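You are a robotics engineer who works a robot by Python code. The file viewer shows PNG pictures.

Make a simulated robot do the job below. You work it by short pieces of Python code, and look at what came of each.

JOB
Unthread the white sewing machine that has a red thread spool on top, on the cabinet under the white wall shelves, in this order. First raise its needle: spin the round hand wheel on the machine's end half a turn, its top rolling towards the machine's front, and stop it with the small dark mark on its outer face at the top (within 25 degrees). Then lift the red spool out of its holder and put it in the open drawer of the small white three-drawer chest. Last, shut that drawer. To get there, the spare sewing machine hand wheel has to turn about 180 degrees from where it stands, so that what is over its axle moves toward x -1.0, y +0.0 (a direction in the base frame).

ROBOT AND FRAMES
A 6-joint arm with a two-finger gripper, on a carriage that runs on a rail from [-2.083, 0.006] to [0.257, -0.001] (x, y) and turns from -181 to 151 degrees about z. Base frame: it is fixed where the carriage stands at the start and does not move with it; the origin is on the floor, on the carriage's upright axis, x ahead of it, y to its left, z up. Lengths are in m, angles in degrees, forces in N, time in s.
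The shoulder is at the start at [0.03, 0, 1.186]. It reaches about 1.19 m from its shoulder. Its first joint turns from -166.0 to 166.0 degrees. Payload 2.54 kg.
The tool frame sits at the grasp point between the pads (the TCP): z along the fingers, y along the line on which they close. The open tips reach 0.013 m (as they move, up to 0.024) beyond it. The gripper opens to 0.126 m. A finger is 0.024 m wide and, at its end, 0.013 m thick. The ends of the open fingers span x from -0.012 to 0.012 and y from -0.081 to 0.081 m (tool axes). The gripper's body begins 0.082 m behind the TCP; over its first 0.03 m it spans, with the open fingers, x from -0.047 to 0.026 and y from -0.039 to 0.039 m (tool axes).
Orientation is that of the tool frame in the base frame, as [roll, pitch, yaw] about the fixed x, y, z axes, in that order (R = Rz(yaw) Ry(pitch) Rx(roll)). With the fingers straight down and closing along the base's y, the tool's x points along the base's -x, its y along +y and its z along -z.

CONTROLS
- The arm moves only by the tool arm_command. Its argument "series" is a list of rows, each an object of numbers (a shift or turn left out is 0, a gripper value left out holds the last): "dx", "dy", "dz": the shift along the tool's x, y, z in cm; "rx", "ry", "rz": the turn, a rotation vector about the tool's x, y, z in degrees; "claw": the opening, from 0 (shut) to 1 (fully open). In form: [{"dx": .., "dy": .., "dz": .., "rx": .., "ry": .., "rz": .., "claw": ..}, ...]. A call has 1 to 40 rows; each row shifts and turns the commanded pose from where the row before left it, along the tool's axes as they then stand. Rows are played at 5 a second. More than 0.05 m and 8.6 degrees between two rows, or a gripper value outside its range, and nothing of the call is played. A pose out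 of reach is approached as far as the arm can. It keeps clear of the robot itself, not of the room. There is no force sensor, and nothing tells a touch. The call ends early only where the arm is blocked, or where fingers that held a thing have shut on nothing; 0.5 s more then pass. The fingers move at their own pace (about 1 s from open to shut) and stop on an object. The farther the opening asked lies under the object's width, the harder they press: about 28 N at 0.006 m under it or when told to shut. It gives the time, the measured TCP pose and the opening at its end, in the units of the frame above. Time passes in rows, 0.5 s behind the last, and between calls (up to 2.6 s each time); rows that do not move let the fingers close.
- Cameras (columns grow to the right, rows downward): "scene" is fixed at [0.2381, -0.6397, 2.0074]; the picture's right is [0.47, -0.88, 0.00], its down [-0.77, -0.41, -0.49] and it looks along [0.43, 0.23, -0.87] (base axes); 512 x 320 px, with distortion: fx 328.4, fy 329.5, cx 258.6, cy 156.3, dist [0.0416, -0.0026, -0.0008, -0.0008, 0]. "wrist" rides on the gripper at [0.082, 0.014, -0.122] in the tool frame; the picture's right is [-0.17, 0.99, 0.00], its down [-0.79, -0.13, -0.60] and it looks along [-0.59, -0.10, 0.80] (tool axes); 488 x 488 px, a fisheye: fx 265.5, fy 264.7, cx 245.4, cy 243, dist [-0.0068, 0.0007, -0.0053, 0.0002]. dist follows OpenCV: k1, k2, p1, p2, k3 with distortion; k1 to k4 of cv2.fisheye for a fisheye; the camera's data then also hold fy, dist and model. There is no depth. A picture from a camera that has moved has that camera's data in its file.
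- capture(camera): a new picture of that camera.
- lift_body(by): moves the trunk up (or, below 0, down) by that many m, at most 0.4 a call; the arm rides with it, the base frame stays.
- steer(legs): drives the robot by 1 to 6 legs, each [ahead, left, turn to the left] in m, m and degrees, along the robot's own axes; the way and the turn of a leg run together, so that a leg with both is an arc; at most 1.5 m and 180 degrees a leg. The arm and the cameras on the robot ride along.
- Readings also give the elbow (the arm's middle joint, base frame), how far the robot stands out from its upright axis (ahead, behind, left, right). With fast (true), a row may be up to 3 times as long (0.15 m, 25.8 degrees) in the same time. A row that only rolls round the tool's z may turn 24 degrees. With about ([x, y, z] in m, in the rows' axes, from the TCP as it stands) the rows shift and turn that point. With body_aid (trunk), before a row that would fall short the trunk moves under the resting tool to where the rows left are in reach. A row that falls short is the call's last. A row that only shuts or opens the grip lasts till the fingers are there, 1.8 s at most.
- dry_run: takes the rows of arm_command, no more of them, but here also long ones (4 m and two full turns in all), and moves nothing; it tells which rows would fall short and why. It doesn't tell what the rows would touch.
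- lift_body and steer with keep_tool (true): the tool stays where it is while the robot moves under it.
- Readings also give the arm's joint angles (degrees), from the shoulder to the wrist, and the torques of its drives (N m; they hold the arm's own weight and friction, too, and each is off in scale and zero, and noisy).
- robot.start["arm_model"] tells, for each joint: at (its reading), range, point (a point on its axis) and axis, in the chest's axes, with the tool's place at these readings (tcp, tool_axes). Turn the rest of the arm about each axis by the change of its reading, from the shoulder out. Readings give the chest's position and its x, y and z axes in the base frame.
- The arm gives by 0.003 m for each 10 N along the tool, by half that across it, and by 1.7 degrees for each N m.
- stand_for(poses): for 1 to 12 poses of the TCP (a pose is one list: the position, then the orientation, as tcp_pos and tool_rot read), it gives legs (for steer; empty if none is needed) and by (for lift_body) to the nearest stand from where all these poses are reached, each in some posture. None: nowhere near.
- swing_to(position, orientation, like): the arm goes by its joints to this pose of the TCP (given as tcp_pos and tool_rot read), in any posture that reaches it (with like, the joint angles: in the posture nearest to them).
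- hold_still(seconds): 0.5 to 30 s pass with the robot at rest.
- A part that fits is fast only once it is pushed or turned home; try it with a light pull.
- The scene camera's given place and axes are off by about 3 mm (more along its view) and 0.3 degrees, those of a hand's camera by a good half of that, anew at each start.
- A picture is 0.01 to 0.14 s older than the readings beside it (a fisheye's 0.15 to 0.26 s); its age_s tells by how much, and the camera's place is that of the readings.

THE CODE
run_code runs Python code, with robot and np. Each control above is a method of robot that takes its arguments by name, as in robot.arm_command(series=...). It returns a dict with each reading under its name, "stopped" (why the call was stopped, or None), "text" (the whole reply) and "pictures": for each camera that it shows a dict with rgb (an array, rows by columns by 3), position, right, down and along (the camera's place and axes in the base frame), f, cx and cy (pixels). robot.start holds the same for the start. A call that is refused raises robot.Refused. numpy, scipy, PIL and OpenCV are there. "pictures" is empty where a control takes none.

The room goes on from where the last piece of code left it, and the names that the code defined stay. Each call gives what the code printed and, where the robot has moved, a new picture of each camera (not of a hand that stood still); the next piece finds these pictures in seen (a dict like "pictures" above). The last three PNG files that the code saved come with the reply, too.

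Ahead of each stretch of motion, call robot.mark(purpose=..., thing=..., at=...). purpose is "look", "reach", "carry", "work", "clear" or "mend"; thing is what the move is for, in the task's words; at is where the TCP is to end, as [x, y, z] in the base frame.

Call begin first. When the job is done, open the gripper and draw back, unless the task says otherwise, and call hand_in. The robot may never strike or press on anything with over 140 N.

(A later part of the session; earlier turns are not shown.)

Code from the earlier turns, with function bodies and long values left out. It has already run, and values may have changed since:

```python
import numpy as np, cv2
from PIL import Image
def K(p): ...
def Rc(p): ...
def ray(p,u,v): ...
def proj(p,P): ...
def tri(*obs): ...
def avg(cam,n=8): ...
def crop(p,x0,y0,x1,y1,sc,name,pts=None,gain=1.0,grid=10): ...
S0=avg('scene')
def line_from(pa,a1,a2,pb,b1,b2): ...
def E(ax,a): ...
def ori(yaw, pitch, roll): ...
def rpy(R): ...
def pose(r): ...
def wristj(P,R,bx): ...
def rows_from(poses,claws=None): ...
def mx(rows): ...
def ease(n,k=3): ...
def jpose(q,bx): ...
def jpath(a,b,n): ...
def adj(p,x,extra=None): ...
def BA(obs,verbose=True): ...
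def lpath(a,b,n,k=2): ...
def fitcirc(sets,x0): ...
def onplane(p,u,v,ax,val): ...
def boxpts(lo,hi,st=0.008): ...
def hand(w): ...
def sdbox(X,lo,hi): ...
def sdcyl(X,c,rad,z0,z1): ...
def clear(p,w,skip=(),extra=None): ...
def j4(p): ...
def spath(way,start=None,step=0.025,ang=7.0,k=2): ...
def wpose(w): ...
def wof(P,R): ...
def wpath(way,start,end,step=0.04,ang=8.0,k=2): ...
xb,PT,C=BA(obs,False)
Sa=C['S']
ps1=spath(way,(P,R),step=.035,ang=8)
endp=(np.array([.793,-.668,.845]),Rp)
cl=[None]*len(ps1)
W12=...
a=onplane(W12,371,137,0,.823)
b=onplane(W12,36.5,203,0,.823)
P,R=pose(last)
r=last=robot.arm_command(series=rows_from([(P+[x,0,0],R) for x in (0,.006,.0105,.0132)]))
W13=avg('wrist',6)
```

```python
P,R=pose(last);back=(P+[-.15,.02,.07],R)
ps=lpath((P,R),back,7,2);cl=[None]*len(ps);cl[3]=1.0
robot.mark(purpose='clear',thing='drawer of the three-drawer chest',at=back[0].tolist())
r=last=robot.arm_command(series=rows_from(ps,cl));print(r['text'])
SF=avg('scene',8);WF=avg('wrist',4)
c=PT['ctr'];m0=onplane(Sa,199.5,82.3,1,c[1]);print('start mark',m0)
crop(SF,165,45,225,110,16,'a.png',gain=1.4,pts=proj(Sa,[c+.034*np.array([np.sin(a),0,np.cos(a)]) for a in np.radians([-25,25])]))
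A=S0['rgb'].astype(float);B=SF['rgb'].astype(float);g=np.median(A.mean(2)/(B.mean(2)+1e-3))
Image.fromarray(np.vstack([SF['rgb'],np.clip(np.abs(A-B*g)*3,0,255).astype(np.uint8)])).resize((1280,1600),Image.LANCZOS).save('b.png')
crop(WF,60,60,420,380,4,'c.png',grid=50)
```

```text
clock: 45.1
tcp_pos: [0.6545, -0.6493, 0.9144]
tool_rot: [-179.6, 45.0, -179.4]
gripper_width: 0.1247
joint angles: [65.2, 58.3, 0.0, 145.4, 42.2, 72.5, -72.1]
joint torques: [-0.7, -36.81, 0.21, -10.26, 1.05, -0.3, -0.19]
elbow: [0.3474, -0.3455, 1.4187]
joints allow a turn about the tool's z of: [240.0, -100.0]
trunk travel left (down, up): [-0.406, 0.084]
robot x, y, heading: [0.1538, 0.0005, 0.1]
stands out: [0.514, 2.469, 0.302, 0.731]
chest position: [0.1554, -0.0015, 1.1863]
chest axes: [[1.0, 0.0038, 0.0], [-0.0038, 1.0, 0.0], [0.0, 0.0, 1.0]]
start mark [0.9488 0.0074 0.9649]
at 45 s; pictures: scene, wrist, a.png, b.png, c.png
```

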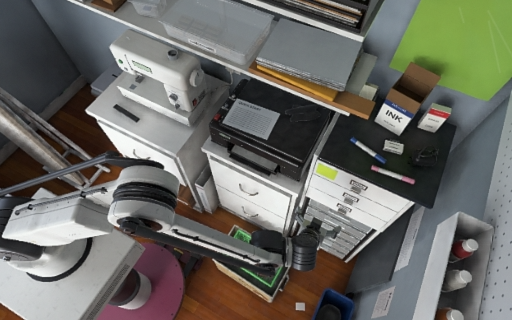

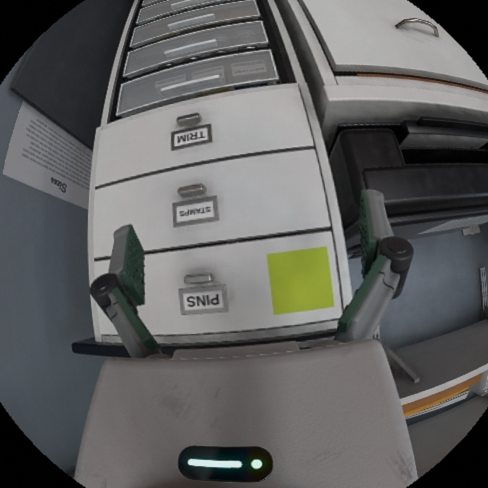

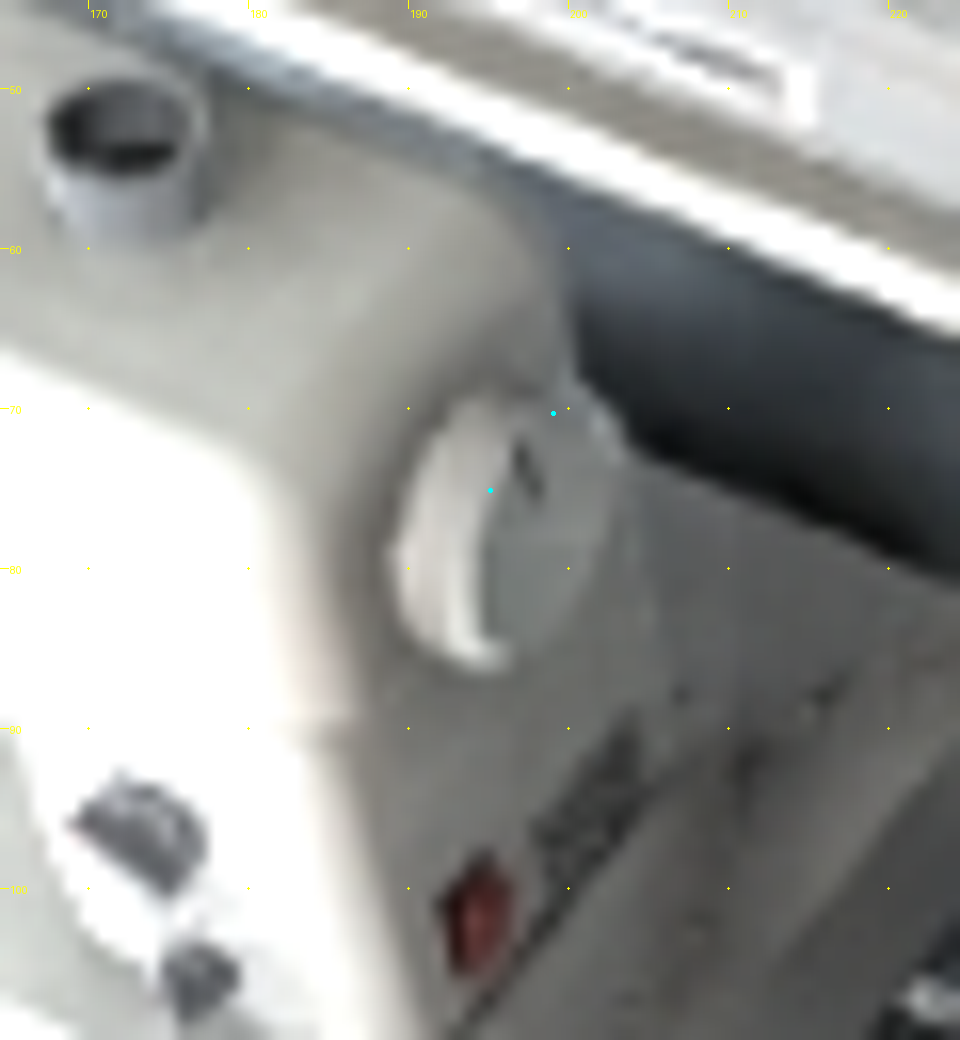

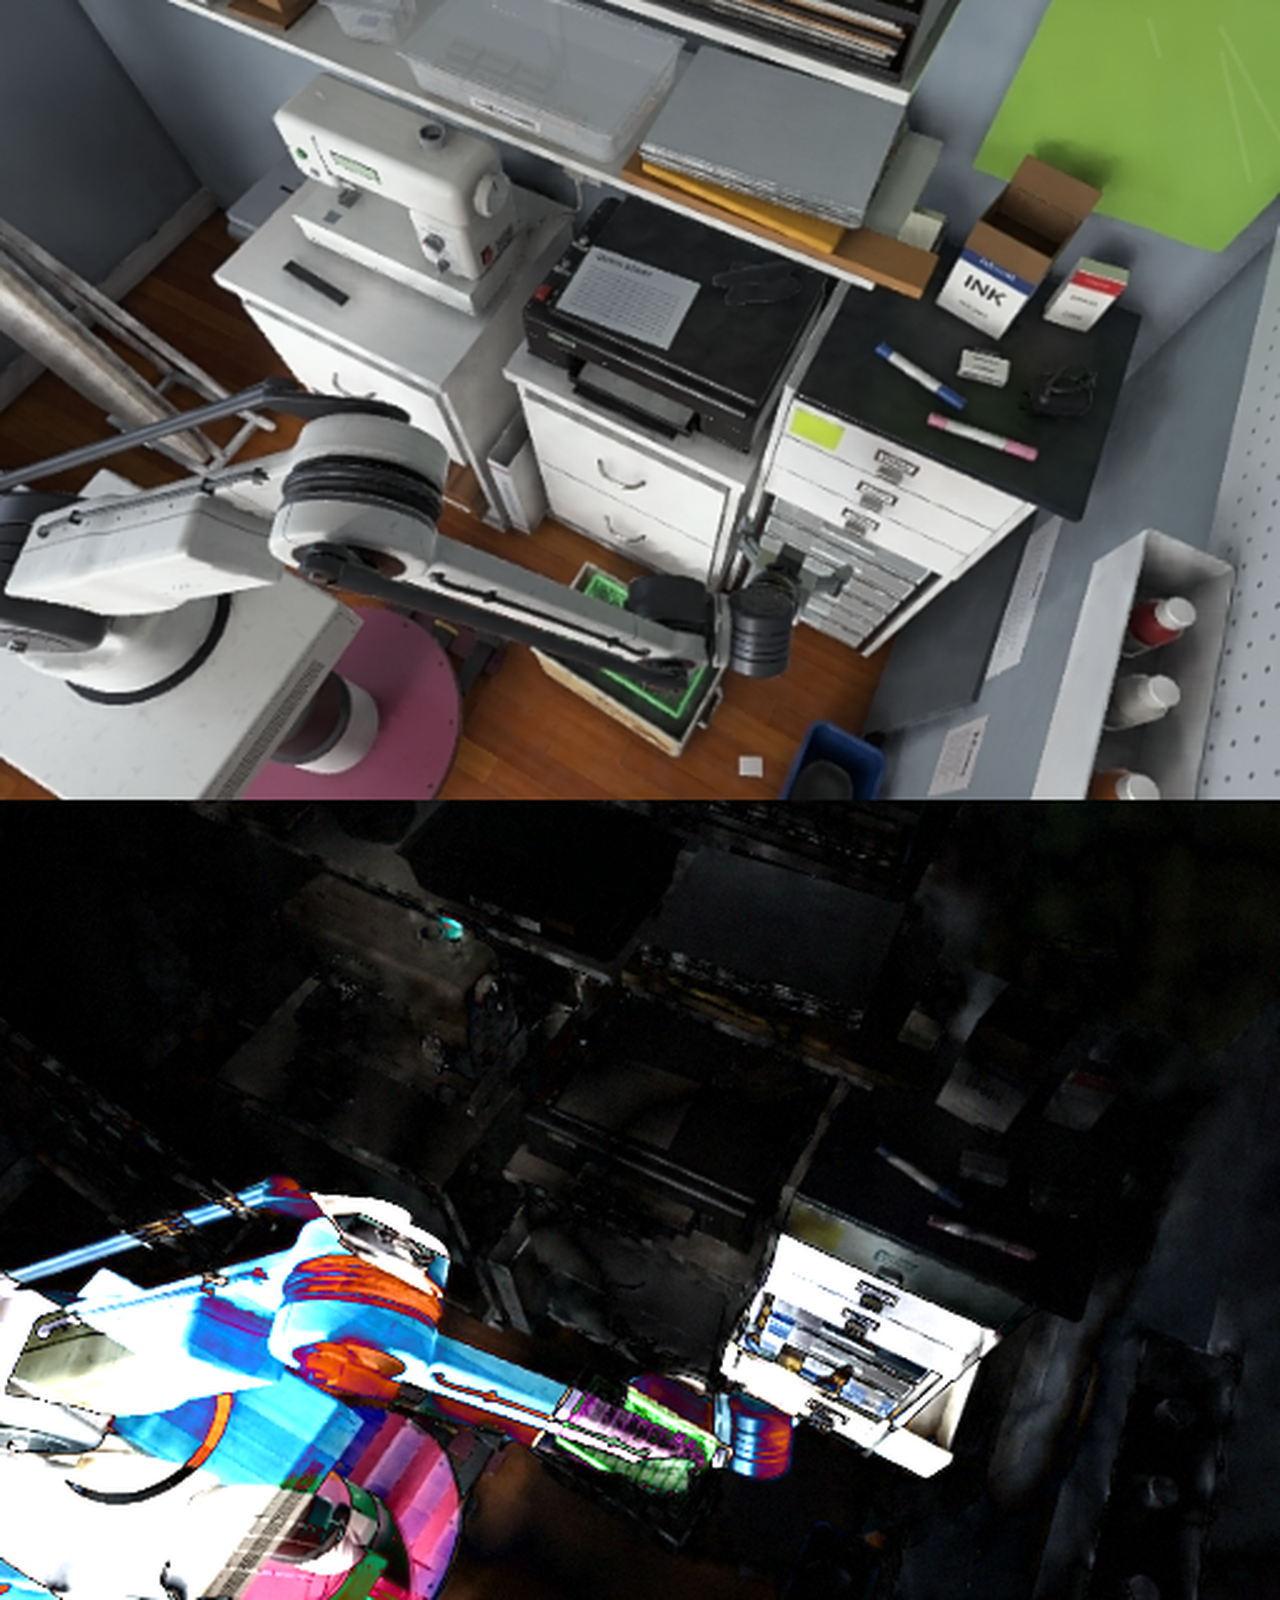

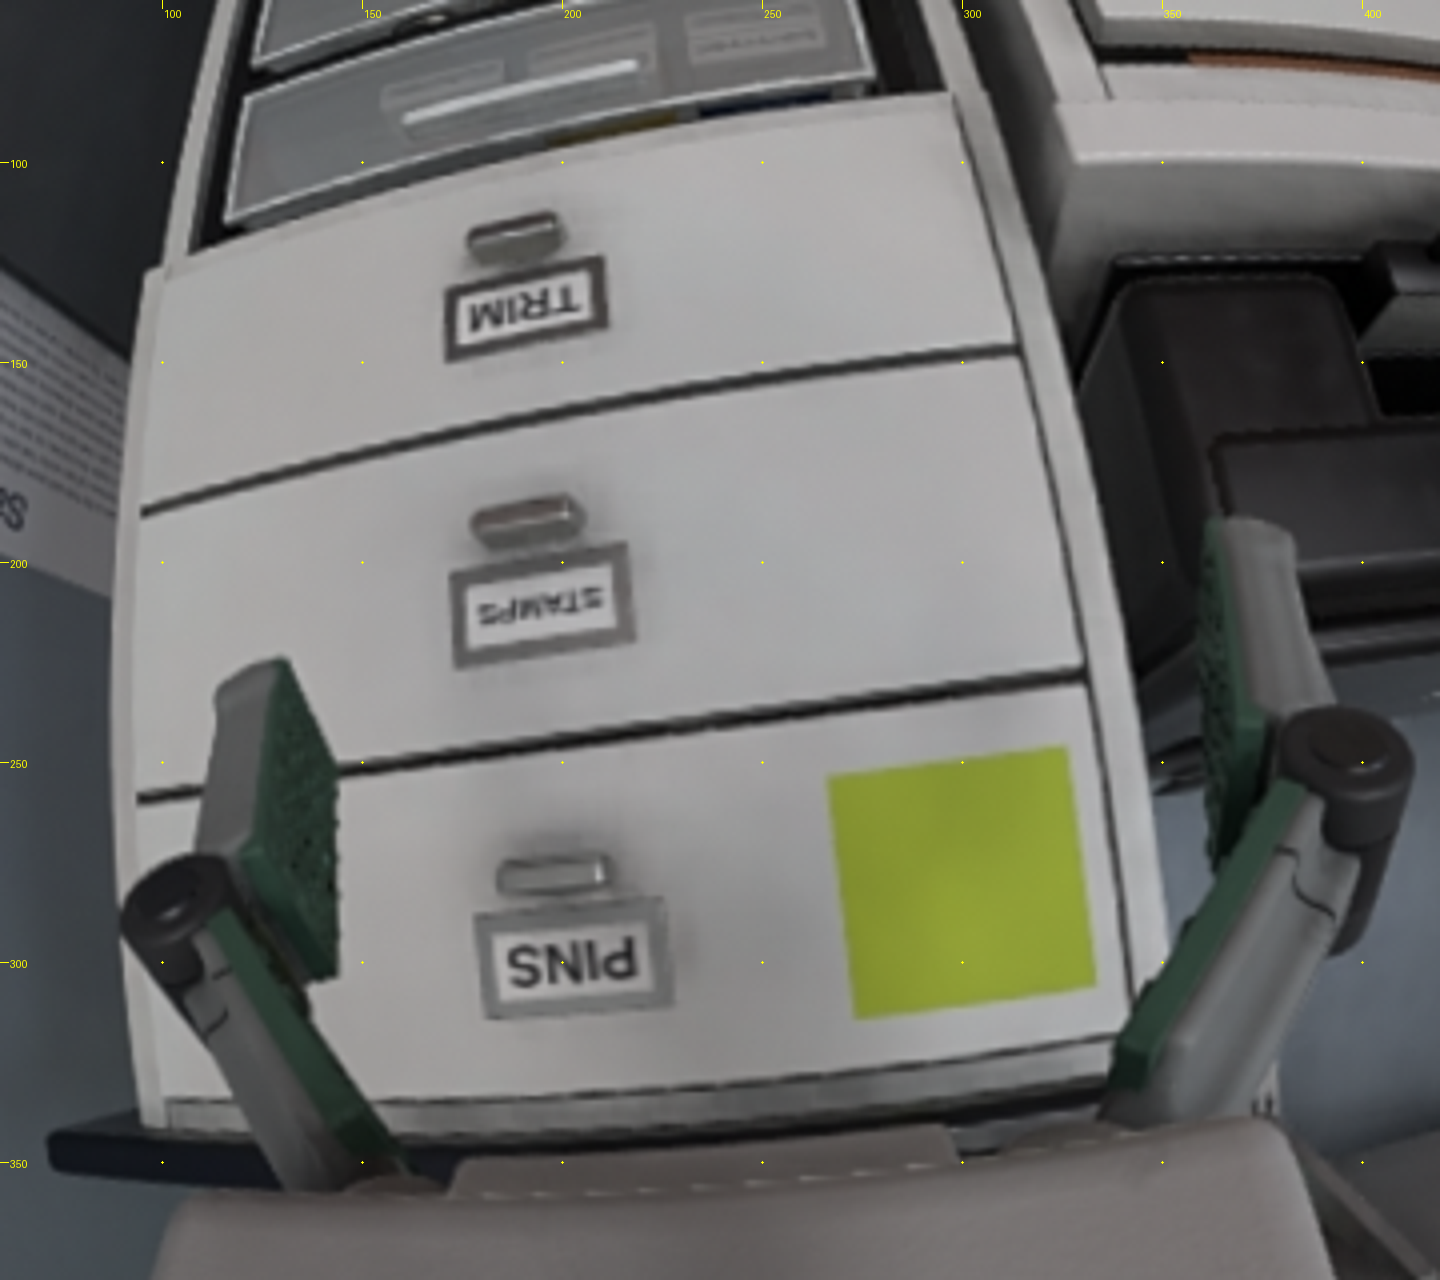

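Request:
hand_in()

```text
Handed in.
```

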